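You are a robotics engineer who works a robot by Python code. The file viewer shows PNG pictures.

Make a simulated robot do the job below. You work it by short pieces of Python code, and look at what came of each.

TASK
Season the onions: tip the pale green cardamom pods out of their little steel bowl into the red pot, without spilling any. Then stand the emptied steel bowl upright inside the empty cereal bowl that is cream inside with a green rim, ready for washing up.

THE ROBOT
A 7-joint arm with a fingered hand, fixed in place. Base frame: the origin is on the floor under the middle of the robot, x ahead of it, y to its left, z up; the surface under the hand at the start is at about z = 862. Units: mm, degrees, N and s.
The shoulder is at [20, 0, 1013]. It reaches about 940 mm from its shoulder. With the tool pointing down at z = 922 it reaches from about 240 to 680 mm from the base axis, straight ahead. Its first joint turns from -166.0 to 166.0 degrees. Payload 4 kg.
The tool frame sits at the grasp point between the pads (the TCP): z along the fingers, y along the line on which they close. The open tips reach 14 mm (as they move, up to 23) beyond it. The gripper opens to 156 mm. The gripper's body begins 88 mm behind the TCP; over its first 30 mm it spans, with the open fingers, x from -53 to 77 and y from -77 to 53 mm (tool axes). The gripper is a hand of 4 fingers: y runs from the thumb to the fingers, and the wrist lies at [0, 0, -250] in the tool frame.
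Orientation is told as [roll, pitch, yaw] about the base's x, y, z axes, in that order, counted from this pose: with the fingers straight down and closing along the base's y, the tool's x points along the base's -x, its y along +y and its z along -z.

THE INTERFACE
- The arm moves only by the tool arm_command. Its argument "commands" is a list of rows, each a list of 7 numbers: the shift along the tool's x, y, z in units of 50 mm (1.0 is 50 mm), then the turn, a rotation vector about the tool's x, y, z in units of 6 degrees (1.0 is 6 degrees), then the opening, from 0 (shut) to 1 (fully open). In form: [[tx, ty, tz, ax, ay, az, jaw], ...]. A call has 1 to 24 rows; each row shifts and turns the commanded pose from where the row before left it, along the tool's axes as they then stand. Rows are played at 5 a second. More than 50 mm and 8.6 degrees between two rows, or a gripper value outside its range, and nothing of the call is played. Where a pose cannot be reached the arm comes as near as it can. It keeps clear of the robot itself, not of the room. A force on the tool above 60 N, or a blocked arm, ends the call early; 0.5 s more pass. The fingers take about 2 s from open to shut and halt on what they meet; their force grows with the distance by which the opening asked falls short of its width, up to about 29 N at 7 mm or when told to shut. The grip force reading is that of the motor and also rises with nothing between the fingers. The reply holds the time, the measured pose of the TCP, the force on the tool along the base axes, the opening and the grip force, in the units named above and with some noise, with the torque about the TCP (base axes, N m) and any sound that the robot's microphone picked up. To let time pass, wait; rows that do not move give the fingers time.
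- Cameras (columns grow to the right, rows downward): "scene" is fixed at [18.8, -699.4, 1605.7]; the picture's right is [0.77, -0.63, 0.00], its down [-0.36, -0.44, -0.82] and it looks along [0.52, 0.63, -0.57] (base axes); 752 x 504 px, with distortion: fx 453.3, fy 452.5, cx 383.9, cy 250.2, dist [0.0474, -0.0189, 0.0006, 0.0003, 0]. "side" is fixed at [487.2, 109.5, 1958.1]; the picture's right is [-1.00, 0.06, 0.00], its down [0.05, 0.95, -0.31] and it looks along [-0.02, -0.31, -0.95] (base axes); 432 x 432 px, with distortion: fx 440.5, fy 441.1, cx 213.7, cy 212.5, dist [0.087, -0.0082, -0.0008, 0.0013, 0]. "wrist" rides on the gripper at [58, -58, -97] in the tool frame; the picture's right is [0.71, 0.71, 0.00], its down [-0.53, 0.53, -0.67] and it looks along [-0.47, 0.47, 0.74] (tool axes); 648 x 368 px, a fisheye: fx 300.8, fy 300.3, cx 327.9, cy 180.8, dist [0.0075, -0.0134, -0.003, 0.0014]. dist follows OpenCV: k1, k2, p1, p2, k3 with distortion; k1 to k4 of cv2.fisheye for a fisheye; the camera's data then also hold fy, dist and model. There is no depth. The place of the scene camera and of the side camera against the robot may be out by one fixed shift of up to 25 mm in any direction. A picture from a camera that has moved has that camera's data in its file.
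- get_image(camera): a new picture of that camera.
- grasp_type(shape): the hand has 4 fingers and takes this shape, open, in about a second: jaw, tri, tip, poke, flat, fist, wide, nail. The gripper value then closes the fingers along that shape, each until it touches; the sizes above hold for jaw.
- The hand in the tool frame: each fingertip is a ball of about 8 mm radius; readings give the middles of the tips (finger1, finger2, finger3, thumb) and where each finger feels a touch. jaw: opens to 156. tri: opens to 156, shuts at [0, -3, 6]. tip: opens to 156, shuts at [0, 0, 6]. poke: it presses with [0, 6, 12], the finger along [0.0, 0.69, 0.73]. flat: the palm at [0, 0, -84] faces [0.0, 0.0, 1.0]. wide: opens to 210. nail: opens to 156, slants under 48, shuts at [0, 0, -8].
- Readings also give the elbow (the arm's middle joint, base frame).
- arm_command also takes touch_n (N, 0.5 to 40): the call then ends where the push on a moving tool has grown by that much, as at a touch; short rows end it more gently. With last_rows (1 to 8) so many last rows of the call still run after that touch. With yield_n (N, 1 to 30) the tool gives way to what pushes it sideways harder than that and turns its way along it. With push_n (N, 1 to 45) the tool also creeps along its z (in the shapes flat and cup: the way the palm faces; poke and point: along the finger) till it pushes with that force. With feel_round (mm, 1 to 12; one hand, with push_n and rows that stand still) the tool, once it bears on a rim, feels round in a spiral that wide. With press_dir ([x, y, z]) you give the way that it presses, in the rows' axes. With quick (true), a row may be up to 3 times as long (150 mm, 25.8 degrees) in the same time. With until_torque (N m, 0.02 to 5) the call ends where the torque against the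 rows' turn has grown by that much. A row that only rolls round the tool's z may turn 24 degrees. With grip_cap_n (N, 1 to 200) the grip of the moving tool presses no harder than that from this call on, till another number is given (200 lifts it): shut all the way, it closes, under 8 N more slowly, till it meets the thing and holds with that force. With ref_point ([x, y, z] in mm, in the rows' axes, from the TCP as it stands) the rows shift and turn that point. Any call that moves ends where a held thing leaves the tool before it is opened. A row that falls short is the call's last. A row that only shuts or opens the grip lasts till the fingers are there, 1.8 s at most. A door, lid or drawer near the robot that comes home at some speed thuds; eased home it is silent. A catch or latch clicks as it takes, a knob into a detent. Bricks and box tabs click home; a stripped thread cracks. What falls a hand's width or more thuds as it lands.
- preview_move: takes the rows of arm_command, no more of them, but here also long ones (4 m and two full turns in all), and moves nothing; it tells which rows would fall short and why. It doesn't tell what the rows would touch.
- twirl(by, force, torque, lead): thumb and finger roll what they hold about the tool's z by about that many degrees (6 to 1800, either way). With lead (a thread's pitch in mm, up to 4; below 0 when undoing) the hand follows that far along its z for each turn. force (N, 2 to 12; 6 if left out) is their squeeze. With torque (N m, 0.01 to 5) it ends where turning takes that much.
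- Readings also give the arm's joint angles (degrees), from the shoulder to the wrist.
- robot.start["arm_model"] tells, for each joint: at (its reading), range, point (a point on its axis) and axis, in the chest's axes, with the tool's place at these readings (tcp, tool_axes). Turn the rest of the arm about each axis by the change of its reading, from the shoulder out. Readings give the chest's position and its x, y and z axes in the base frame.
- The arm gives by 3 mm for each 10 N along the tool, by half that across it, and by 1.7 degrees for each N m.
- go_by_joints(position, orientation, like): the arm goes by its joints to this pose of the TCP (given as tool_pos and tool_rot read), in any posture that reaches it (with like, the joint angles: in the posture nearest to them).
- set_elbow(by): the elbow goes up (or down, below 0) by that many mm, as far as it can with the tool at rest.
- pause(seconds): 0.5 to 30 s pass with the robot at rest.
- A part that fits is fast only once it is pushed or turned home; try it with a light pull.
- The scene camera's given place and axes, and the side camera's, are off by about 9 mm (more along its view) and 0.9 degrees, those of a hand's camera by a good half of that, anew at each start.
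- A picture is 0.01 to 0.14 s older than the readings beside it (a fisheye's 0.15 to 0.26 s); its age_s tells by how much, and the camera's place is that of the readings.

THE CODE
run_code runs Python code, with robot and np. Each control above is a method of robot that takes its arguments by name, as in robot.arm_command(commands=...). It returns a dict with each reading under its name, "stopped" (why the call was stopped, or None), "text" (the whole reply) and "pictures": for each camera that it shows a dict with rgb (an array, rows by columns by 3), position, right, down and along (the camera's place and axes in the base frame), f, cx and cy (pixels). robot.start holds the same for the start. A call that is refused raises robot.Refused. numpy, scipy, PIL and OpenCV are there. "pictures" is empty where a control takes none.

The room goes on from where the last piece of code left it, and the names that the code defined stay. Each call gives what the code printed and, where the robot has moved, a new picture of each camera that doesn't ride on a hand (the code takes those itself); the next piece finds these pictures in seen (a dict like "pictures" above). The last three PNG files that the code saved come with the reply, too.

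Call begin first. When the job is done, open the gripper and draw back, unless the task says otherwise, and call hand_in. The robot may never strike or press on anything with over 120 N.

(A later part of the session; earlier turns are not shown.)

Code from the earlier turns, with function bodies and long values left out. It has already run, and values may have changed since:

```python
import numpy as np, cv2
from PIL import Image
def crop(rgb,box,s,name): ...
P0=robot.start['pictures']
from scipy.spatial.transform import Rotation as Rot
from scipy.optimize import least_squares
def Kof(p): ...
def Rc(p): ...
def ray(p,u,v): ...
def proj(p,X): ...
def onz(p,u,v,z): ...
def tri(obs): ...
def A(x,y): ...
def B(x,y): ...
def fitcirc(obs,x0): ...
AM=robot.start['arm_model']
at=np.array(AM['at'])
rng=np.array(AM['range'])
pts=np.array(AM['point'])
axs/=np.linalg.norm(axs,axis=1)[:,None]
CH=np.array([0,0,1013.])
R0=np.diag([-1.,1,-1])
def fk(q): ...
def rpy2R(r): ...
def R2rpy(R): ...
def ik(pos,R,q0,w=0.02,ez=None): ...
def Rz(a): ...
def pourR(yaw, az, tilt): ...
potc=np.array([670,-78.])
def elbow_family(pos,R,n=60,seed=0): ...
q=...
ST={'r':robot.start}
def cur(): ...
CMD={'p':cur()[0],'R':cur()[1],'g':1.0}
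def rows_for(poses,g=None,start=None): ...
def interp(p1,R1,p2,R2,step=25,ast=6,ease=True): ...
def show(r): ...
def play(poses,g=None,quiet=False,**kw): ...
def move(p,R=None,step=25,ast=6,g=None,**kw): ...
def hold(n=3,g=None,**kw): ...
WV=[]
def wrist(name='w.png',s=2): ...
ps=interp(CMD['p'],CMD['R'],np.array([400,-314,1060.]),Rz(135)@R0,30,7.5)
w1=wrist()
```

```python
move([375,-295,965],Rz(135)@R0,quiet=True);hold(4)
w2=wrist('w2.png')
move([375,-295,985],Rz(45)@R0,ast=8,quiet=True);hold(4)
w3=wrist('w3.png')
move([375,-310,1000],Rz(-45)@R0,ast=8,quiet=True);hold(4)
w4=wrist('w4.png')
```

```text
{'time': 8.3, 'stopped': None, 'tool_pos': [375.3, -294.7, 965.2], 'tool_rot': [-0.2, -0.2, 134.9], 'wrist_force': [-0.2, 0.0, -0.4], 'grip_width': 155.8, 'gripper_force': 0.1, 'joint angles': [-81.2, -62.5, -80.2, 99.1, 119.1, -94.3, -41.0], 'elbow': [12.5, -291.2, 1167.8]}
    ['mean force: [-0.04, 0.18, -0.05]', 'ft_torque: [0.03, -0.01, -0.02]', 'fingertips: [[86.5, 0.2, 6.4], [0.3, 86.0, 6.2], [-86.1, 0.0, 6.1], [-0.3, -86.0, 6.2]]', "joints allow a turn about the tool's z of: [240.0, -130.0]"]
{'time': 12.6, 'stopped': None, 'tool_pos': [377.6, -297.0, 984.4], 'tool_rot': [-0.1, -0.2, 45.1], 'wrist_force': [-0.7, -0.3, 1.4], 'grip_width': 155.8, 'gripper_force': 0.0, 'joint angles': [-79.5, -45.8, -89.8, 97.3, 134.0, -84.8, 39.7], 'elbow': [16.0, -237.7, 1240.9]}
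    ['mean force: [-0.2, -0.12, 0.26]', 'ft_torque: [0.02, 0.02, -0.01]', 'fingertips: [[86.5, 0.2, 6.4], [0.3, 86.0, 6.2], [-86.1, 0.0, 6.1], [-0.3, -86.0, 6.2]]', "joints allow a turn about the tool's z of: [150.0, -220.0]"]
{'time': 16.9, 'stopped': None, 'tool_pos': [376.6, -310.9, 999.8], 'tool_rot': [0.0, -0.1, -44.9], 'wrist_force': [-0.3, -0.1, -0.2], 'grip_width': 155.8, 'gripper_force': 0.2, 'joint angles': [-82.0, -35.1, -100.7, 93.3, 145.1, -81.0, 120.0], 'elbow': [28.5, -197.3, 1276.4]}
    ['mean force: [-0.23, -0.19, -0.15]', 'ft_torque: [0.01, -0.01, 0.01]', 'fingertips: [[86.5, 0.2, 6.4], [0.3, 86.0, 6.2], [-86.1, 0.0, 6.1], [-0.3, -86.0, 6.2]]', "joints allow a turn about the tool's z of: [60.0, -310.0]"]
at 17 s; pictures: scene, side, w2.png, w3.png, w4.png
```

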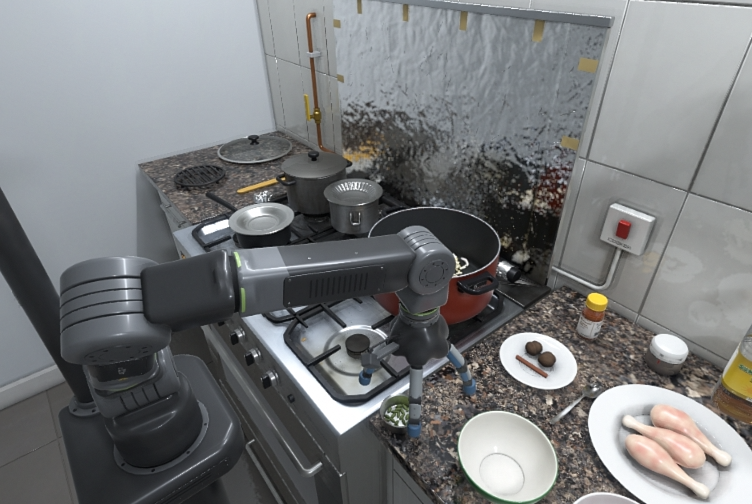

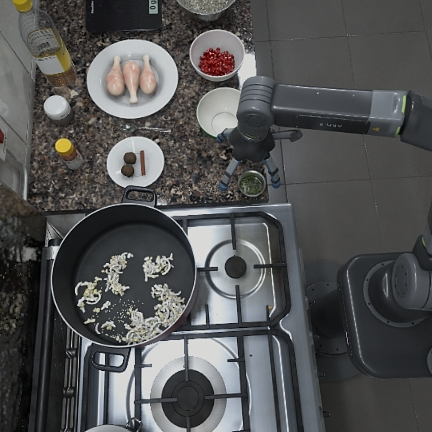

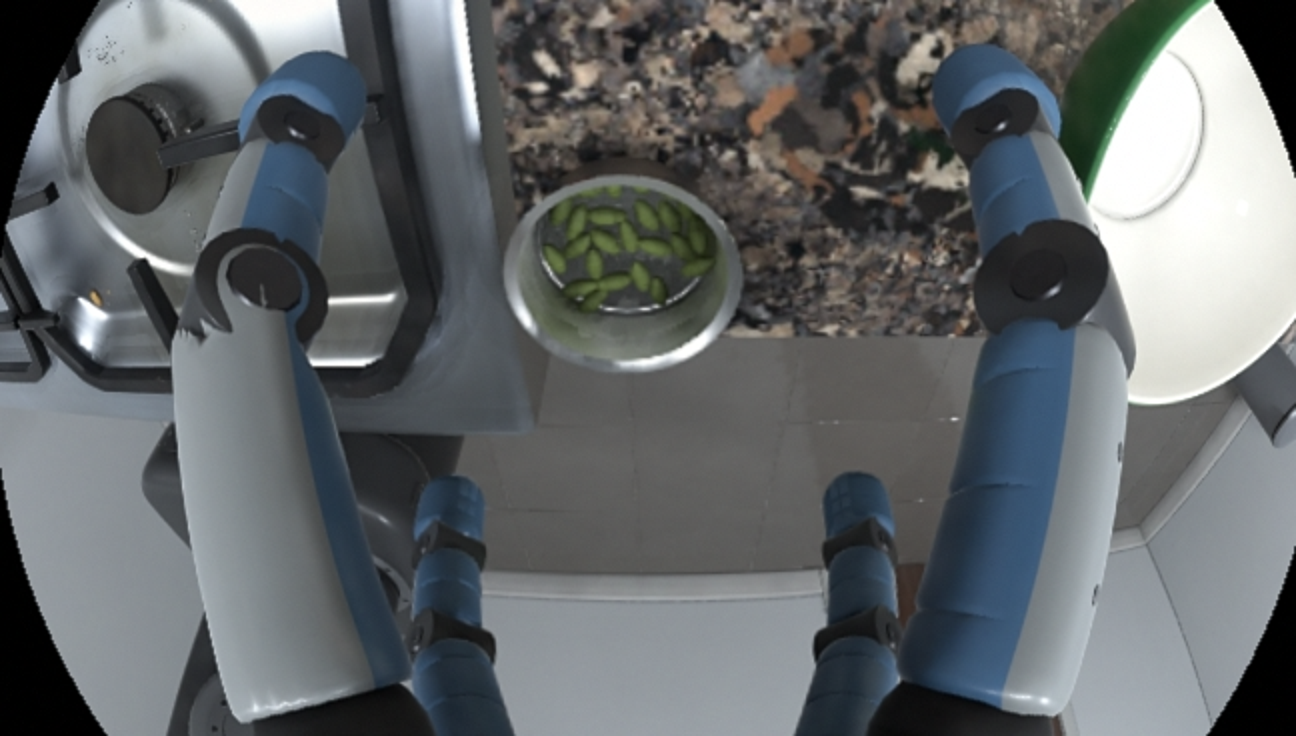

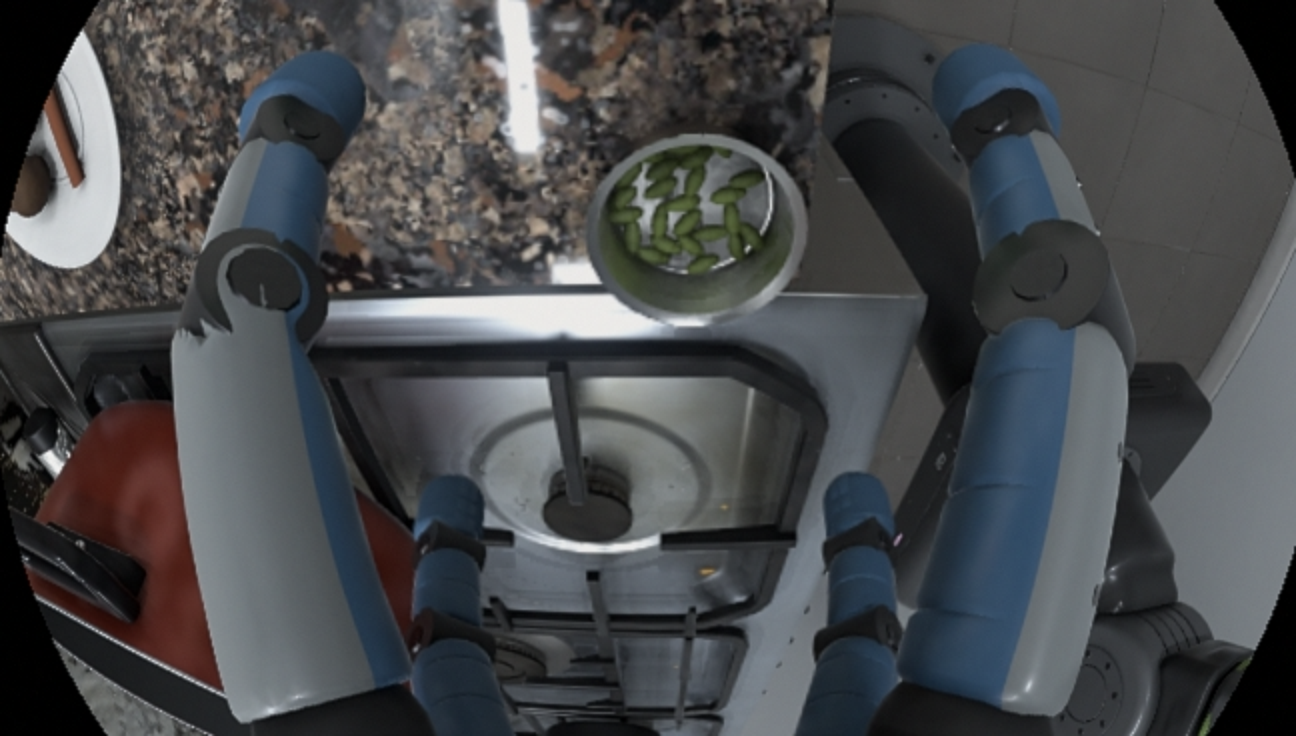

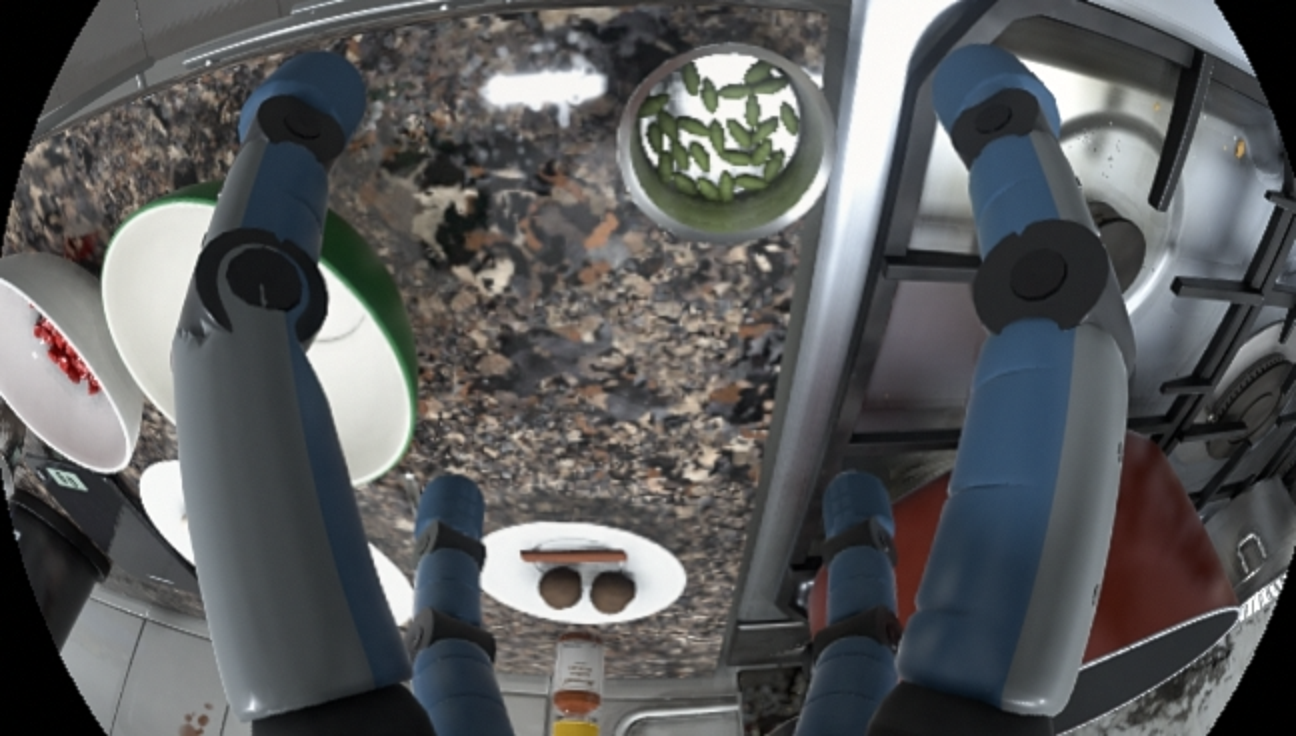

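```python
def ortho(p,z,x0,x1,y0,y1,s=2):
    xs=np.arange(x0,x1,1/s);ys=np.arange(y0,y1,1/s);X,Y=np.meshgrid(xs,ys)
    uv=proj(p,np.stack([X.ravel(),Y.ravel(),np.full(X.size,z)],1)).astype(np.float32)
    return cv2.remap(p['rgb'],uv[:,0].reshape(X.shape),uv[:,1].reshape(X.shape),cv2.INTER_CUBIC)
box=(320,520,-450,-260);Z0=855
views=[w1,w2,w3,w4]
O=[ortho(p,Z0,*box) for p in views]
Image.fromarray(np.vstack([np.hstack(O[:2]),np.hstack(O[2:])])).save('o.png')
G=[cv2.cvtColor(o,cv2.COLOR_RGB2GRAY) for o in O]
M=[]
for i in range(4):
  for j in range(i+1,4):
    n=0
    for y in range(60,320,20):
      for x in range(60,345,20):
        T=G[i][y-20:y+20,x-20:x+20]
        if T.std()<14: continue
        S=G[j][y-55:y+55,x-55:x+55]
        c=cv2.matchTemplate(S,T,cv2.TM_CCOEFF_NORMED);_,mx,_,l=cv2.minMaxLoc(c)
        if mx<0.85 or min(l)==0 or l[0]==c.shape[1]-1 or l[1]==c.shape[0]-1: continue
        dx=.5*(c[l[1],l[0]-1]-c[l[1],l[0]+1])/(c[l[1],l[0]-1]-2*mx+c[l[1],l[0]+1]);dy=.5*(c[l[1]-1,l[0]]-c[l[1]+1,l[0]])/(c[l[1]-1,l[0]]-2*mx+c[l[1]+1,l[0]])
        a=np.array([box[0]+x/2,box[2]+y/2,Z0]);b=a+np.array([l[0]+dx-35,l[1]+dy-35,0])/2
        if np.hypot(a[0]-365,a[1]+305)<65 or a[1]>-280: continue
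        M.append((i,j,proj(views[i],a)[0],proj(views[j],b)[0]));n+=1
    print(i,j,n)
def corr(p,c):
    R=Rc(p);R2=R@Rot.from_rotvec(np.radians(c[:3])).as_matrix();q=dict(p)
    q['right'],q['down'],q['along']=R2.T;q['position']=p['position']+R@c[3:6];return q
def W(x,y): return (x/2-.25,y/2-.25)
rim=[[W(514,208),W(672,208),W(594,140),W(594,280)],[W(504,270),W(743,270),W(625,174),W(625,373)],[W(586,228),W(808,228),W(697,134),W(697,326)],[W(616,145),W(837,140),W(728,42),W(728,242)]]
def f(x):
    vs=[corr(p,x) for p in views];r=[]
    for i,j,a,b in M: r+=list((onz(vs[i],*a,x[6])-onz(vs[j],*b,x[6]))[:2]*0.5)
    for v,ps in zip(vs,rim):
        for u in ps: r.append(np.hypot(*(onz(v,*u,x[9])[:2]-x[7:9]))-x[10])
    return np.r_[r,x[:3]/0.5*.5,x[3:6]/4*.5]
s=least_squares(f,np.r_[np.zeros(6),855,365,-305,890,36],loss='soft_l1',f_scale=0.7)
np.set_printoptions(precision=2)
print(s.x,np.median(abs(s.fun)),s.fun[-22:])
```

```text
0 1 45
0 2 6
0 3 0
1 2 4
1 3 0
2 3 0
[   0.58    0.21   -1.06   -4.4    15.89    8.88  889.74  380.98 -292.58 1080.92   65.89] 0.24997567036743362 [-20.83 -17.31  -9.97 -33.27   3.72   3.68   0.56   7.76   0.19   0.26   0.89  -0.64   0.52  -1.34   2.84  -4.46   0.58   0.21  -1.06  -0.55   1.99   1.11]
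at 17 s; pictures: o.png
```

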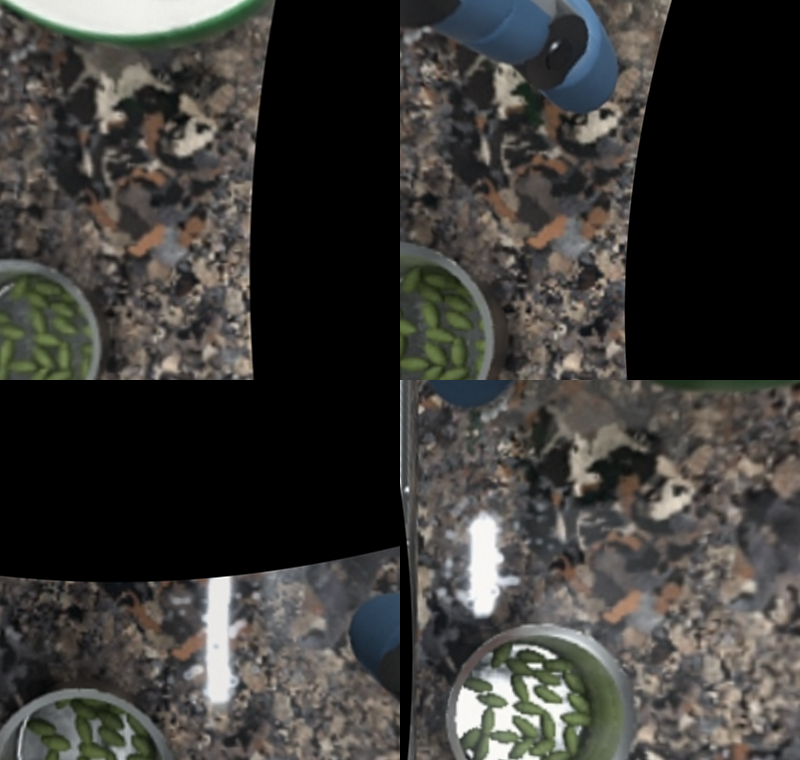

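```python
box=(310,510,-440,-240);Z0=885
O=[ortho(p,Z0,*box) for p in views]
Image.fromarray(np.vstack([np.hstack(O[:2]),np.hstack(O[2:])])).save('o.png')
G=[cv2.cvtColor(o,cv2.COLOR_RGB2GRAY) for o in O]
M=[]
for i in range(4):
  for j in range(i+1,4):
    n=0
    for y in range(60,345,14):
      for x in range(60,345,14):
        T=G[i][y-16:y+16,x-16:x+16]
        if T.std()<14 or (T==0).sum()>3: continue
        S=G[j][y-51:y+51,x-51:x+51]
        c=cv2.matchTemplate(S,T,cv2.TM_CCOEFF_NORMED);_,mx,_,l=cv2.minMaxLoc(c)
        if mx<0.8 or min(l)==0 or l[0]==c.shape[1]-1 or l[1]==c.shape[0]-1: continue
        dx=.5*(c[l[1],l[0]-1]-c[l[1],l[0]+1])/(c[l[1],l[0]-1]-2*mx+c[l[1],l[0]+1]);dy=.5*(c[l[1]-1,l[0]]-c[l[1]+1,l[0]])/(c[l[1]-1,l[0]]-2*mx+c[l[1]+1,l[0]])
        a=np.array([box[0]+x/2,box[2]+y/2,Z0]);b=a+np.array([l[0]+dx-35,l[1]+dy-35,0])/2
        if np.hypot(a[0]-360,a[1]+285)<58 or a[1]>-260: continue
        M.append((i,j,proj(views[i],a)[0],proj(views[j],b)[0]));n+=1
    print(i,j,n)
def circres(v,u,c,z,rad):
    X=onz(v,*u,z);d=X[:2]-c;n=np.linalg.norm(d)
    Y=np.r_[c+d/n*rad,z];return np.sign(n-rad)*np.linalg.norm(proj(v,Y)[0]-u)
def f(x):
    vs=[corr(p,x) for p in views];r=[]
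    for i,j,a,b in M: r+=list((proj(vs[j],onz(vs[i],*a,x[6]))[0]-b)*0.5)
    for v,ps in zip(vs,rim):
        for u in ps: r.append(circres(v,u,x[7:9],x[9],x[10]))
    return np.r_[r,x[:3]/0.5*.5,x[3:6]/4*.5]
s=least_squares(f,np.r_[np.zeros(6),885,365,-285,920,36],loss='soft_l1',f_scale=0.5)
print(s.x,np.median(abs(s.fun)),s.fun[-22:])
```

```text
0 1 145
0 2 39
0 3 185
1 2 19
1 3 115
2 3 84
[   0.56    0.47   -0.33    1.15    3.06   -8.42  892.37  361.31 -286.22  920.42   35.91] 0.08691492636588549 [-0.08  0.58  0.11  0.27  0.08  0.55  0.14  0.02 -0.32  0.05 -0.29 -0.41 -0.19  0.95 -0.65 -0.29  0.56  0.47 -0.33  0.14  0.38 -1.05]
at 17 s; pictures: o.png
```

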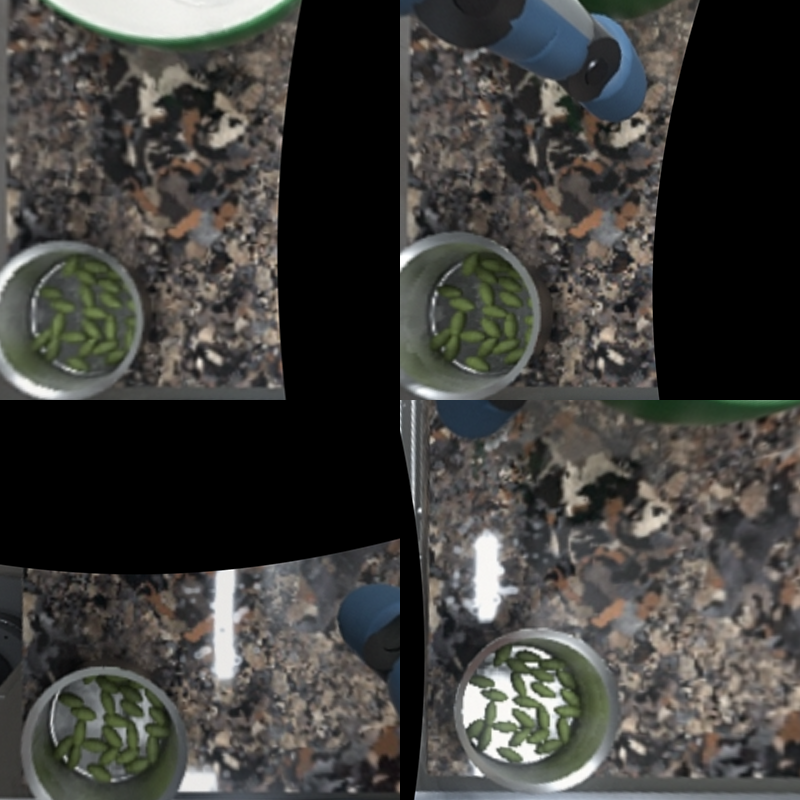

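```python
CAL=s.x[:6].copy()
v=corr(w4,CAL);print('cam shift base',v['position']-w4['position'])
im=cv2.resize(w4['rgb'],None,fx=2,fy=2,interpolation=cv2.INTER_CUBIC)
p,R=cur()
for t in ST['r']['fingertips']:
    X=p+R@np.array(t)
    for vv,col in ((w4,(255,0,0)),(v,(0,255,0))):
        u=proj(vv,X)[0]*2+.5;rr=8/np.linalg.norm(X-vv['position'])*600
        cv2.circle(im,(int(u[0]),int(u[1])),int(rr),col,1)
Image.fromarray(im).save('o.png')
# cereal bowl rim from wrist views
cr=[(corr(w1,CAL),[W(874,150),W(1169,120),W(905,262),W(1130,225),W(960,290),W(1150,30)]),(corr(w4,CAL),[W(101,280),W(417,400),W(180,196),W(380,478),W(130,370)]),(corr(w2,CAL),[W(1160,404),W(1250,370),W(1150,55),W(1105,150)])]
s2=least_squares(lambda x:[circres(v,u,x[:2],x[2],x[3]) for v,ps in cr for u in ps],[420,-470,950,75],loss='soft_l1');print(s2.x,s2.fun)
```

```text
cam shift base [-3.38  1.15  8.3 ]
[ 423.02 -468.41  962.05   74.49] [-0.18 -0.42  2.38 -1.69 -1.35  1.59  0.26  2.26  1.4   0.35 -1.35 -1.43  2.04 -0.41 -2.5 ]
at 17 s; pictures: o.png
```

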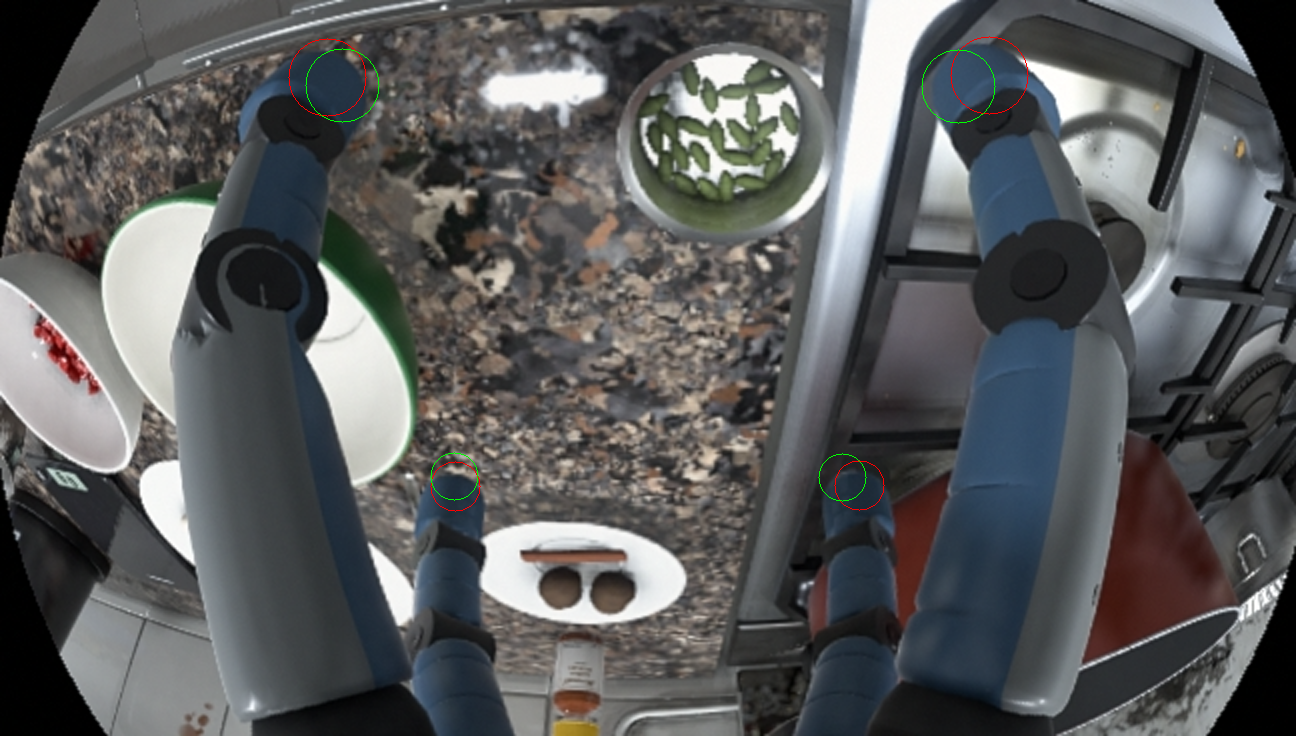

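```python
move([400,-300,1000],Rz(45)@R0,ast=8,g=0.45,quiet=True)
move([485,-305,990],Rz(135)@R0,ast=8,quiet=True)
move([485,-305,930],quiet=True);hold(3)
w5=wrist('w.png')
r=play(interp(CMD['p'],CMD['R'],np.array([485,-305,885.]),CMD['R'],2,6,False),touch_n=2)
r=hold(3)
print(r['fingertips'])
move(CMD['p']+[0,0,40])
```

```text
{'time': 25.8, 'stopped': None, 'tool_pos': [485.7, -306.4, 929.8], 'tool_rot': [-0.2, 0.1, 134.8], 'wrist_force': [0.6, 0.2, -0.1], 'grip_width': 70.3, 'gripper_force': 0.0, 'joint angles': [-102.8, -69.4, -87.8, 78.6, 110.1, -96.0, -42.1], 'elbow': [124.4, -289.1, 1131.2]}
    ['mean force: [-0.1, -0.13, -0.41]', 'ft_torque: [-0.01, 0.01, 0.03]', 'fingertips: [[43.0, 0.7, 5.7], [0.2, 42.6, 5.6], [-43.4, -0.4, 6.5], [0.2, -43.2, 6.0]]', "joints allow a turn about the tool's z of: [230.0, -130.0]"]
{'time': 29.6, 'stopped': "stopped in row 17: the force on the tool changed by as much as was asked; the commanded pose now lies on the row's line, as far along as the tool got", 'tool_pos': [485.8, -304.3, 901.5], 'tool_rot': [-0.1, 0.1, 134.8], 'wrist_force': [1.1, -0.2, 0.7], 'grip_width': 70.5, 'gripper_force': 0.0, 'joint angles': [-102.2, -71.4, -89.4, 80.8, 108.4, -93.5, -41.2], 'elbow': [122.1, -295.9, 1117.8]}
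    ['ft_torque: [-0.04, 0.02, 0.05]', 'fingertips: [[43.0, 0.7, 5.7], [0.2, 42.6, 5.6], [-43.4, -0.4, 6.5], [0.2, -43.2, 6.0]]', 'touch: [[41.9, 1.5, 15.0], -, -, -]', "joints allow a turn about the tool's z of: [230.0, -130.0]", "stopped in row 17: the force on the tool changed by as much as was asked; the commanded pose now lies on the row's line, as far along as the tool got"]
{'time': 30.4, 'stopped': None, 'tool_pos': [485.8, -304.3, 901.6], 'tool_rot': [-0.1, 0.1, 134.8], 'wrist_force': [0.3, -1.0, 0.7], 'grip_width': 70.6, 'gripper_force': 0.1, 'joint angles': [-102.2, -71.4, -89.4, 80.8, 108.4, -93.5, -41.2], 'elbow': [122.1, -295.9, 1117.8]}
    ['mean force: [0.28, 0.06, 0.77]', 'ft_torque: [0.0, -0.02, -0.02]', 'fingertips: [[43.0, 0.7, 5.7], [0.2, 42.6, 5.6], [-43.4, -0.4, 6.5], [0.2, -43.2, 6.0]]', "joints allow a turn about the tool's z of: [230.0, -130.0]"]
[[43.0, 0.7, 5.7], [0.2, 42.6, 5.6], [-43.4, -0.4, 6.5], [0.2, -43.2, 6.0]]
{'time': 31.3, 'stopped': None, 'tool_pos': [485.4, -304.7, 940.7], 'tool_rot': [-0.2, 0.1, 134.8], 'wrist_force': [1.0, -0.4, 0.0], 'grip_width': 70.6, 'gripper_force': 0.1, 'joint angles': [-103.1, -68.8, -87.1, 77.5, 110.5, -97.1, -42.4], 'elbow': [124.2, -288.7, 1133.9]}
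    ['ft_torque: [-0.01, 0.01, -0.02]', 'fingertips: [[43.0, 0.7, 5.7], [0.2, 42.6, 5.6], [-43.4, -0.4, 6.5], [0.2, -43.2, 6.0]]', "joints allow a turn about the tool's z of: [240.0, -130.0]"]
at 31 s; pictures: scene, side, w.png
```

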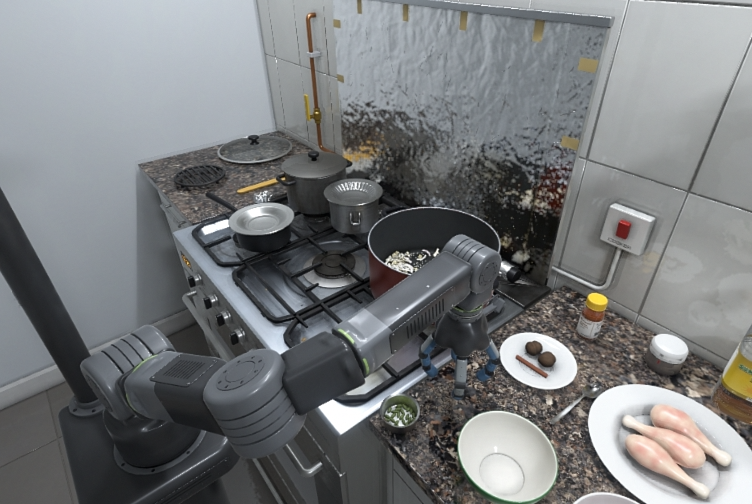

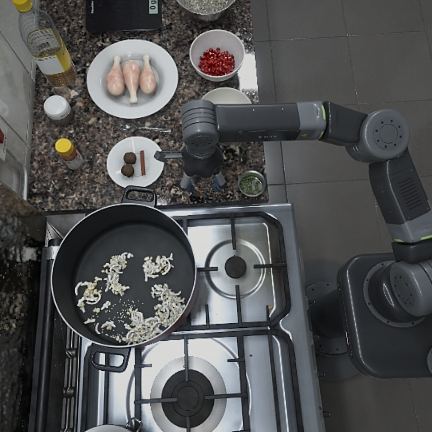

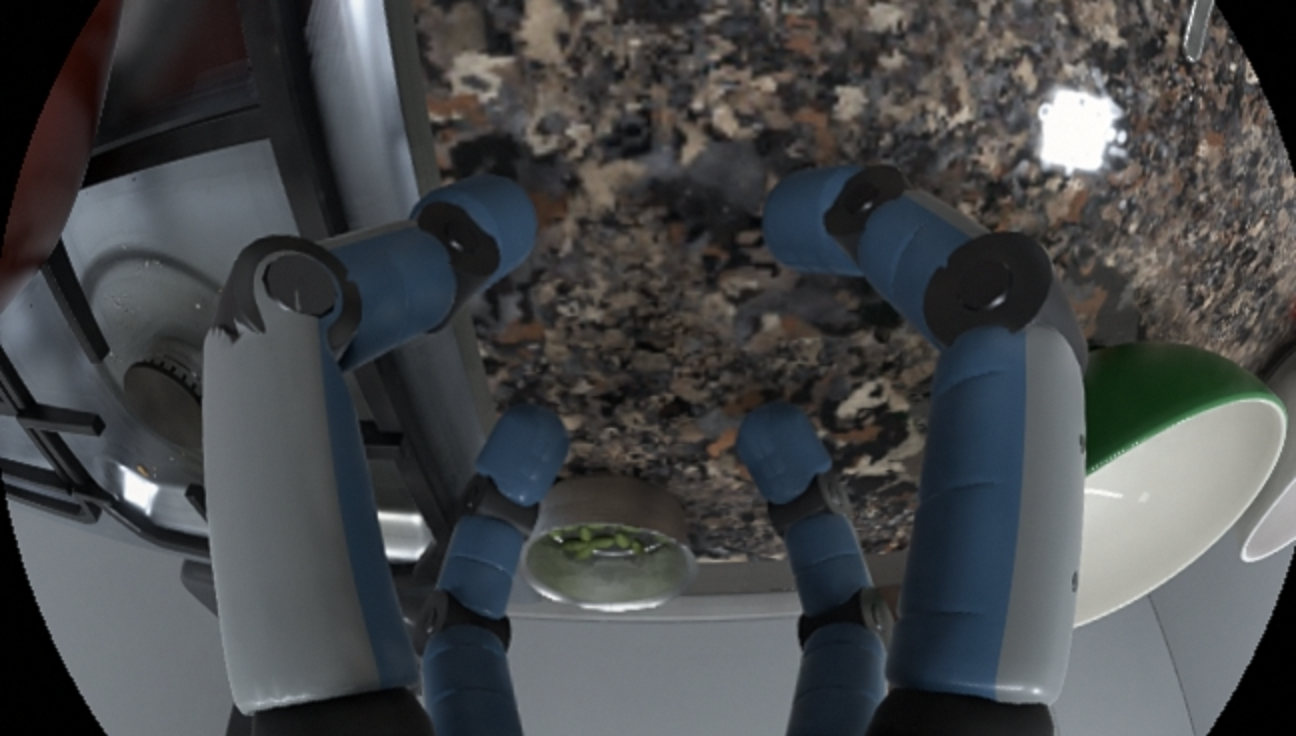

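```python
views=[w1,w2,w3,w4,w5]
rim=rim[:4]+[[W(523,560),W(697,562),W(610,611),W(610,523)]]
def f2(x): return np.r_[f(x),(x[6]-886.7)*3]
s=least_squares(f2,s.x,loss='soft_l1',f_scale=0.5);print(s.x,s.fun[-27:]);CAL=s.x[:6].copy();SB=s.x[7:11].copy()
print('counter',s.x[6],'bowl',SB)
v=corr(w5,CAL)
im=cv2.resize(w5['rgb'],None,fx=6,fy=6,interpolation=cv2.INTER_CUBIC)
def drawc(im,v,c,z,rad,sc_,col,R=np.eye(3)):
    t=np.linspace(0,2*np.pi,60);X=np.array([c[0],c[1],z])+np.stack([rad*np.cos(t),rad*np.sin(t),0*t],1)@R.T
    for u in (proj(v,X)+.5)*sc_: cv2.circle(im,(int(u[0]),int(u[1])),1,col,-1)
drawc(im,v,SB,SB[2],SB[3],6,(255,0,0));drawc(im,v,SB,886.7,28,6,(0,255,255))
Image.fromarray(im[1300:1950,1400:2300]).save('o.png')
move([450,-300,1100],quiet=True)
move([470,-200,1200],Rz(0)@R0,ast=8,g=1,quiet=True);hold(3)
w6=wrist('w6.png')
move([480,-60,1200],Rz(-45)@R0,ast=8,quiet=True);hold(3)
w7=wrist('w7.png')
```

```text
[   0.52    0.35   -0.1     1.31   -0.9    -4.22  886.71  361.42 -286.26  914.78   35.92] [ 0.1   0.34  0.11  0.25  0.34  0.18  0.12 -0.03 -0.36 -0.02 -0.4  -0.34 -0.36  1.06 -0.65 -0.32 -6.81  2.78  0.46  0.23  0.52  0.35 -0.1   0.16 -0.11 -0.53
  0.02]
counter 886.7061833602097 bowl [ 361.42 -286.26  914.78   35.92]
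{'time': 38.9, 'stopped': None, 'tool_pos': [470.4, -202.5, 1201.0], 'tool_rot': [0.4, 0.0, 0.2], 'wrist_force': [0.4, -0.1, 0.3], 'grip_width': 155.4, 'gripper_force': 0.1, 'joint angles': [-122.8, -34.2, -110.0, 48.6, 145.1, -113.9, 83.1], 'elbow': [153.1, -146.9, 1275.0]}
    ['mean force: [-0.15, 0.2, 0.14]', 'ft_torque: [0.0, 0.01, -0.01]', 'fingertips: [[86.5, -0.7, 6.6], [-0.6, 86.4, 5.5], [-86.2, 0.3, 6.8], [-0.5, -86.5, 6.2]]', "joints allow a turn about the tool's z of: [90.0, -250.0]"]
{'time': 41.7, 'stopped': None, 'tool_pos': [480.0, -61.7, 1200.7], 'tool_rot': [-0.2, 0.1, -44.5], 'wrist_force': [-0.6, -0.4, 0.2], 'grip_width': 155.4, 'gripper_force': 0.1, 'joint angles': [-131.9, -25.1, -113.8, 58.8, 155.6, -108.9, 142.1], 'elbow': [146.2, -88.0, 1302.9]}
    ['mean force: [0.22, -0.31, -0.21]', 'ft_torque: [0.02, 0.01, 0.0]', 'fingertips: [[86.5, -0.7, 6.6], [-0.6, 86.4, 5.5], [-86.2, 0.3, 6.8], [-0.5, -86.5, 6.2]]', "joints allow a turn about the tool's z of: [30.0, -320.0]"]
at 42 s; pictures: scene, side, o.png, w6.png, w7.png
```

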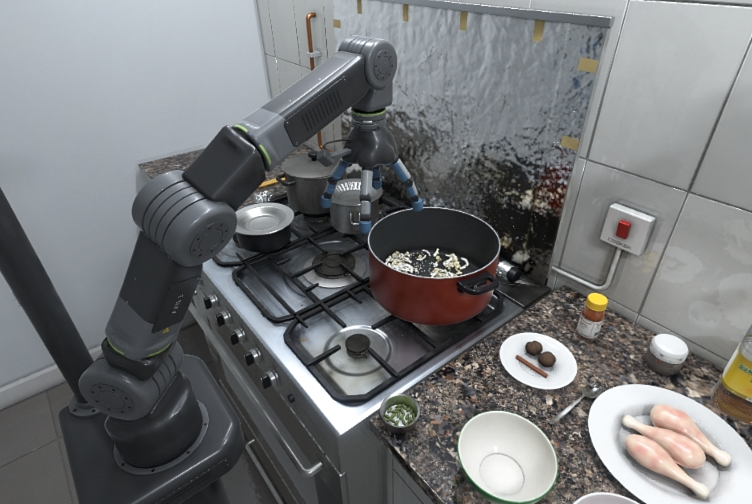

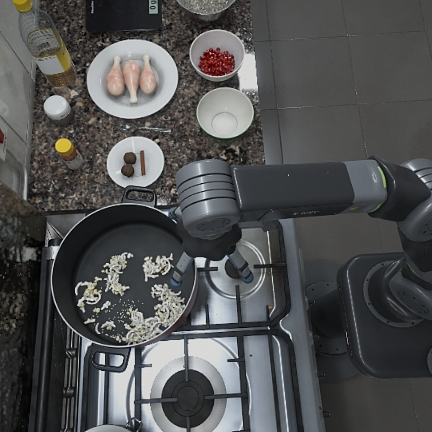

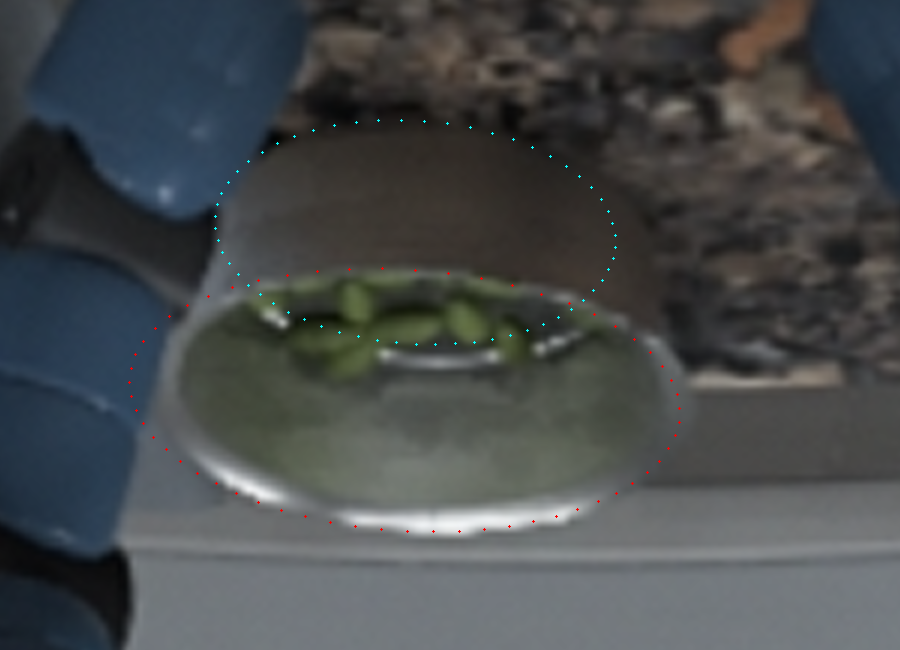

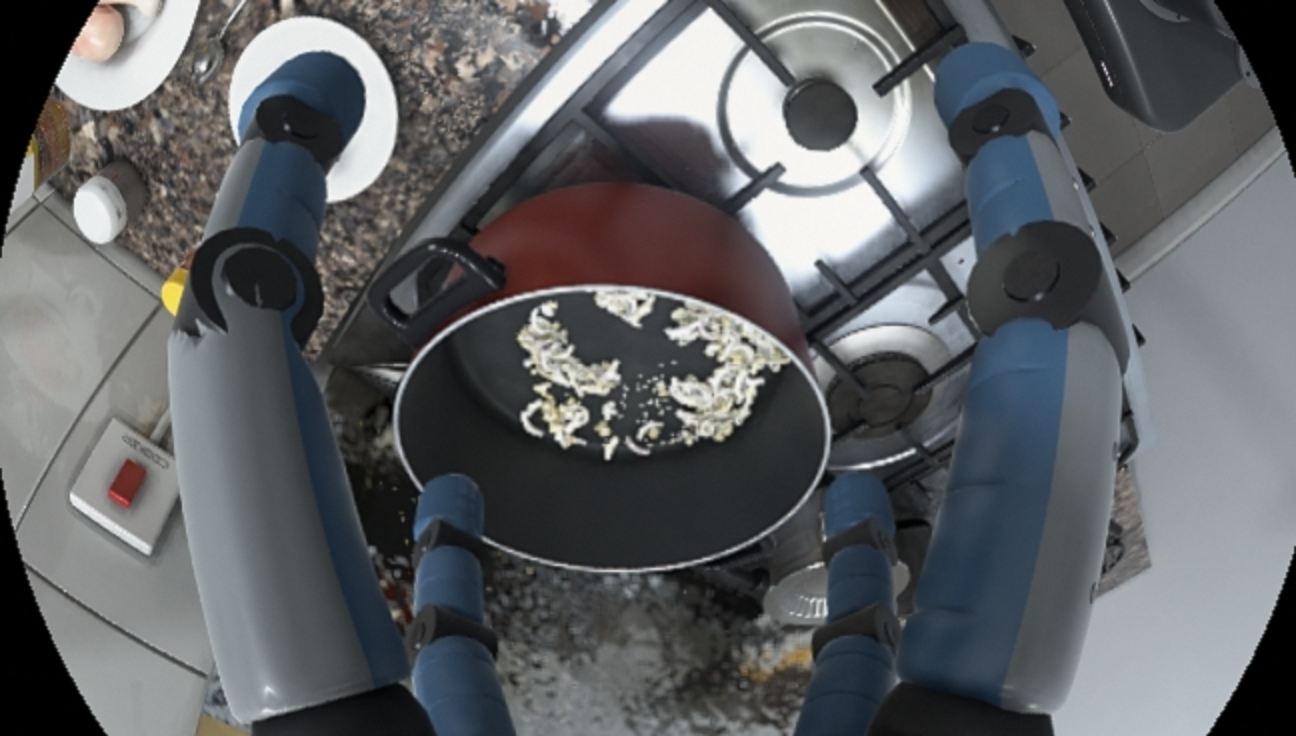

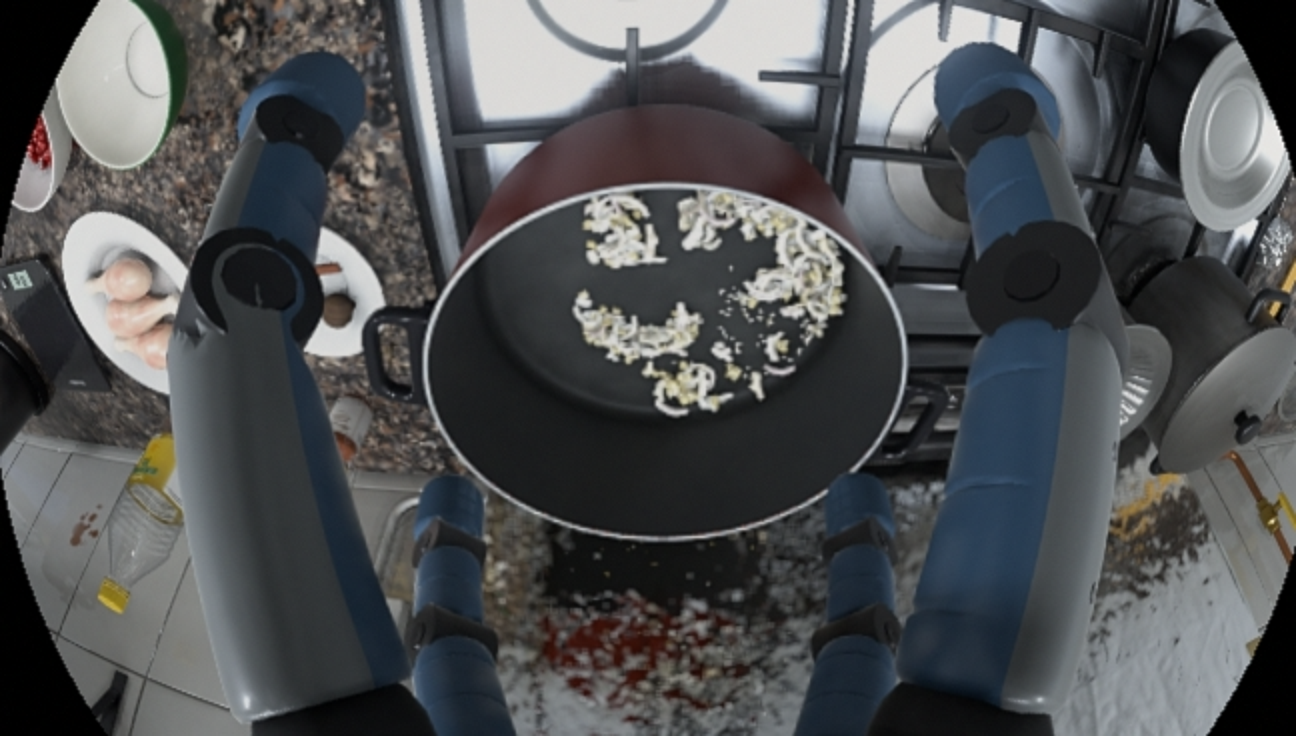

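```python
po=[(corr(w6,CAL),[W(396,420),W(829,437),W(590,288),W(640,570),W(450,326),W(770,338),W(760,538),W(520,552)]),(corr(w7,CAL),[W(426,365),W(905,358),W(665,186),W(665,539),W(490,243),W(850,248),W(530,510),W(800,507)])]
s3=least_squares(lambda x:[circres(v,u,x[:2],x[2],x[3]) for v,ps in po for u in ps],[660,-50,1050,150],loss='soft_l1');print('pot',s3.x,s3.fun);POT=s3.x
cr=[(corr(w1,CAL),[W(874,150),W(1169,120),W(905,262),W(1130,225),W(960,290),W(1150,30)]),(corr(w4,CAL),[W(101,280),W(417,400),W(180,196),W(380,478),W(130,370)]),(corr(w2,CAL),[W(1160,404),W(1250,370),W(1150,55),W(1105,150)]),(corr(w5,CAL),[W(1288,420),W(1250,397),W(1150,432),W(1200,560),W(1100,615)])]
s2=least_squares(lambda x:[circres(v,u,x[:2],x[2],x[3]) for v,ps in cr for u in ps],[420,-470,950,75],loss='soft_l1');print('cereal',s2.x,s2.fun)
v6,v7=corr(w6,CAL),corr(w7,CAL)
print('onion',tri([(v6,*W(609,449)),(v7,*W(757,385))]))
print('grate',tri([(v6,*W(779,168)),(v7,*W(632,31))]))
print('black pan lid',tri([(corr(WV[0] if False else P0['wrist'],CAL),*W(838,470)),(v7,*W(1240,125))]))
```

```text
pot [ 659.95  -50.4  1041.93  149.41] [ 0.26  0.46 -0.68 -0.24  0.94 -0.47  0.9  -1.07 -0.01  0.28 -0.42 -0.42  0.18  0.04  0.05 -0.44]
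cereal [ 422.31 -468.43  956.61   74.46] [-0.14 -0.4   2.3  -1.67 -1.44  1.63  0.08  2.14  1.72 -0.   -1.68 -1.51  2.04 -0.1  -2.25  1.05 -1.31  0.27  1.95 -2.94]
onion (array([764.2,  36.3, 910.1]), [1.7, 1.7])
grate (array([464.1, -74.5, 893.7]), [0.9, 0.9])
black pan lid (array([429.9, 385.4, 979. ]), [0.5, 0.5])
at 42 s; pictures: none, as the robot has not moved
```

```python
AZ=175;YAW=AZ-45
pv=np.array([np.cos(np.radians(AZ)),np.sin(np.radians(AZ)),0])
prof=[(-18,30),(10,36),(45,58),(84,54),(135,54),(180,46),(200,56),(250,58),(300,55)]
aa=np.linspace(-18,300,160);bb=np.interp(aa,*zip(*prof))
def pour_pose(th,dz=0,clear=24):
    t=np.radians(th);R=pourR(YAW,AZ,th)
    lipoff=np.interp(th,[0,30,70,90,135],[125,70,25,15,15])   # lip's distance from the pot's middle toward the wrist
    tcp_p=lipoff-(10*np.sin(t)+36*np.cos(t))
    P=tcp_p+aa*np.sin(t)+bb*np.cos(t);Zr=aa*np.cos(t)-bb*np.sin(t)
    dist=np.abs(P-POT[3]);m=dist<clear
    need=np.max(-Zr[m]+np.sqrt(clear**2-dist[m]**2)) if m.any() else 0
    z=POT[2]+max(need,np.interp(th,[0,60,90],[55,65,80]))+dz
    return np.r_[POT[:2]+pv[:2]*tcp_p,z],R
q=np.array([-85,-62,-80,99,119,-94,-36.])
for th in range(0,136,10):
    p,R=pour_pose(th);q,e=ik(p,R,q,ez=1130);P=fk(q)[2]
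    print(th,p.round(),q.round(),round(e,1),P[3].round(),P[5].round())
move([420,-250,1120],Rz(45)@R0,ast=8,g=0.42,quiet=True)
move([361,-286,1090],Rz(YAW)@R0,ast=8)
ps=[pour_pose(th,30) for th in range(0,136,7)]
print(robot.preview_move(commands=rows_for(ps))['text'])
```

```text
0 [ 571.  -43. 1097.] [-141.  -60.  -78.   56.  110. -115.  -15.] 0.7 [ 261. -146. 1181.] [ 571.  -43. 1347.]
10 [ 591.  -44. 1099.] [-140.  -70.  -62.   64.   91. -115.  -12.] 0.1 [ 271. -168. 1141.] [ 547.  -40. 1345.]
20 [ 609.  -46. 1100.] [-136.  -72.  -60.   73.   87. -108.   -9.] 0.0 [ 261. -189. 1130.] [ 524.  -38. 1336.]
30 [ 626.  -47. 1102.] [-130.  -72.  -61.   82.   85.  -97.   -6.] 0.0 [ 241. -212. 1130.] [ 502.  -36. 1319.]
40 [ 635.  -48. 1104.] [-124.  -72.  -63.   91.   82.  -87.   -2.] 0.0 [ 217. -235. 1130.] [ 475.  -34. 1295.]
50 [ 643.  -49. 1105.] [-118.  -72.  -65.  100.   76.  -76.    4.] 0.0 [ 193. -252. 1130.] [ 452.  -32. 1266.]
60 [ 650.  -50. 1107.] [-113.  -71.  -68.  107.   67.  -67.   12.] 0.0 [ 173. -266. 1130.] [ 434.  -31. 1232.]
70 [ 657.  -50. 1112.] [-110.  -71.  -72.  113.   54.  -59.   22.] 0.0 [ 158. -274. 1130.] [ 422.  -29. 1198.]
80 [ 656.  -50. 1117.] [-107.  -71.  -76.  118.   38.  -55.   35.] 0.0 [ 145. -279. 1130.] [ 410.  -28. 1160.]
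90 [ 655.  -50. 1122.] [-106.  -70.  -81.  122.   19.  -54.   49.] 0.0 [ 141. -281. 1130.] [ 406.  -28. 1122.]
100 [ 649.  -49. 1143.] [-106.  -70.  -85.  124.    3.  -57.   60.] 0.0 [ 141. -282. 1130.] [ 403.  -28. 1099.]
110 [ 642.  -49. 1167.] [-107.  -69.  -88.  123.  -11.  -61.   69.] 0.0 [ 146. -279. 1130.] [ 408.  -28. 1082.]
120 [ 636.  -48. 1203.] [-109.  -69.  -89.  121.  -21.  -65.   74.] 0.0 [ 154. -276. 1130.] [ 420.  -29. 1078.]
130 [ 630.  -48. 1247.] [-111.  -69.  -89.  117.  -31.  -68.   78.] 0.0 [ 165. -270. 1130.] [ 439.  -31. 1086.]
{'time': 48.4, 'stopped': None, 'tool_pos': [361.3, -288.9, 1090.6], 'tool_rot': [0.0, 0.1, 130.3], 'wrist_force': [1.2, 0.3, -1.1], 'grip_width': 65.6, 'gripper_force': 0.1, 'joint angles': [-81.1, -52.2, -73.1, 86.7, 128.3, -105.4, -41.3], 'elbow': [18.3, -252.6, 1221.7]}
    ['ft_torque: [-0.04, 0.04, -0.02]', 'fingertips: [[39.6, -0.6, 6.2], [-0.1, 40.1, 6.7], [-40.8, 0.2, 6.6], [0.2, -40.7, 6.1]]', "joints allow a turn about the tool's z of: [240.0, -130.0]"]
every row is in reach
fingertips at the last pose, as now bent (base frame): [[611.0, -76.0, 1317.0], [649.0, -79.0, 1276.0], [654.0, -22.0, 1275.0], [615.0, -19.0, 1318.0]]
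at 48 s; pictures: scene, side
```

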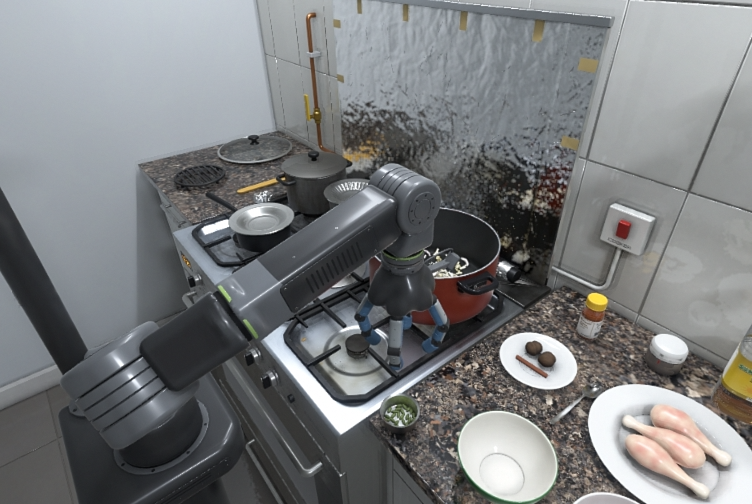

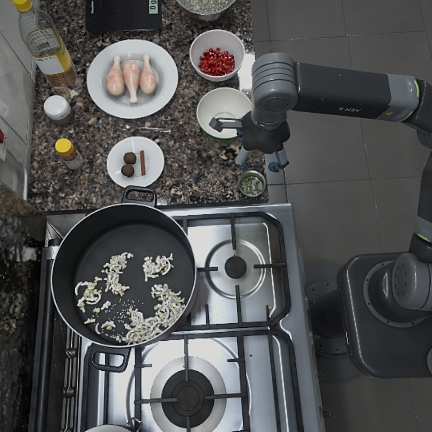

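```python
def pour_pose(th,dz=0,clear=24):
    t=np.radians(th);R=pourR(YAW,AZ,th)
    lipoff=np.interp(th,[0,15,30,70,90,135],[175,115,75,30,25,25])
    tcp_p=lipoff-(10*np.sin(t)+36*np.cos(t))
    P=tcp_p+aa*np.sin(t)+bb*np.cos(t);Zr=aa*np.cos(t)-bb*np.sin(t)
    dist=np.abs(P-POT[3]);m=dist<clear
    need=np.max(-Zr[m]+np.sqrt(clear**2-dist[m]**2)) if m.any() else 0
    z=POT[2]+max(need,np.interp(th,[0,60,90],[55,65,80]))+dz
    return np.r_[POT[:2]+pv[:2]*tcp_p,z],R
move(*pour_pose(0,20))
for a,b in ((0,40),(40,80),(80,105)):
    r=play([pour_pose(th,20) for th in np.arange(a+5,b+1,5)],touch_n=None) if False else play([pour_pose(th,20) for th in np.arange(a+5,b+1,5)])
    print('want',pour_pose(b,20)[0],R2rpy(pour_pose(b,20)[1]))
    if r['stopped'] or r['elbow'][2]<1030: break
hold(2,quiet=True);wrist();
```

```text
{'time': 51.9, 'stopped': None, 'tool_pos': [520.7, -39.4, 1117.0], 'tool_rot': [0.1, 0.0, 130.2], 'wrist_force': [-0.4, -0.1, -0.2], 'grip_width': 65.6, 'gripper_force': 0.0, 'joint angles': [-129.6, -45.2, -89.2, 67.8, 132.4, -106.0, -16.2], 'elbow': [195.3, -155.1, 1241.3]}
    ['ft_torque: [0.01, 0.01, 0.01]', 'fingertips: [[39.6, -0.6, 6.2], [-0.1, 40.1, 6.7], [-40.8, 0.2, 6.6], [0.2, -40.7, 6.1]]', "joints allow a turn about the tool's z of: [200.0, -160.0]"]
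{'time': 53.9, 'stopped': None, 'tool_pos': [629.6, -48.9, 1125.5], 'tool_rot': [-30.7, 26.7, 122.5], 'wrist_force': [0.1, 0.3, -0.2], 'grip_width': 65.6, 'gripper_force': 0.0, 'joint angles': [-113.5, -42.3, -83.1, 89.4, 114.8, -62.1, -7.0], 'elbow': [137.6, -183.2, 1256.7]}
    ['ft_torque: [-0.05, 0.0, 0.0]', 'fingertips: [[39.6, -0.6, 6.2], [-0.1, 40.1, 6.7], [-40.8, 0.2, 6.6], [0.2, -40.7, 6.1]]', "joints allow a turn about the tool's z of: [200.0, -170.0]"]
want [ 630.32  -47.81 1123.59] [-30.68  27.03 122.45]
{'time': 56.1, 'stopped': None, 'tool_pos': [647.8, -50.5, 1137.3], 'tool_rot': [-76.0, 44.3, 95.0], 'wrist_force': [0.1, -0.3, 0.0], 'grip_width': 65.6, 'gripper_force': 0.0, 'joint angles': [-99.1, -41.9, -82.9, 118.6, 41.4, -38.1, 58.9], 'elbow': [90.3, -205.3, 1259.5]}
    ['ft_torque: [0.01, -0.01, 0.0]', 'fingertips: [[39.6, -0.6, 6.2], [-0.1, 40.1, 6.7], [-40.8, 0.2, 6.6], [0.2, -40.7, 6.1]]', "joints allow a turn about the tool's z of: [150.0, -300.0]"]
want [ 648.6   -49.41 1136.93] [-76.    44.14  94.85]
{'time': 57.6, 'stopped': None, 'tool_pos': [634.7, -49.8, 1174.0], 'tool_rot': [-110.6, 42.8, 70.9], 'wrist_force': [-0.5, -0.6, -0.4], 'grip_width': 65.6, 'gripper_force': 0.0, 'joint angles': [-103.5, -58.7, -86.4, 124.8, -0.3, -58.0, 73.7], 'elbow': [120.7, -261.5, 1183.6]}
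    ['ft_torque: [0.0, 0.01, 0.02]', 'fingertips: [[39.6, -0.6, 6.2], [-0.1, 40.1, 6.7], [-40.8, 0.2, 6.6], [0.2, -40.7, 6.1]]', "joints allow a turn about the tool's z of: [120.0, -300.0]"]
want [ 635.39  -48.25 1173.82] [-110.75   43.08   70.49]
at 58 s; pictures: scene, side, w.png
```

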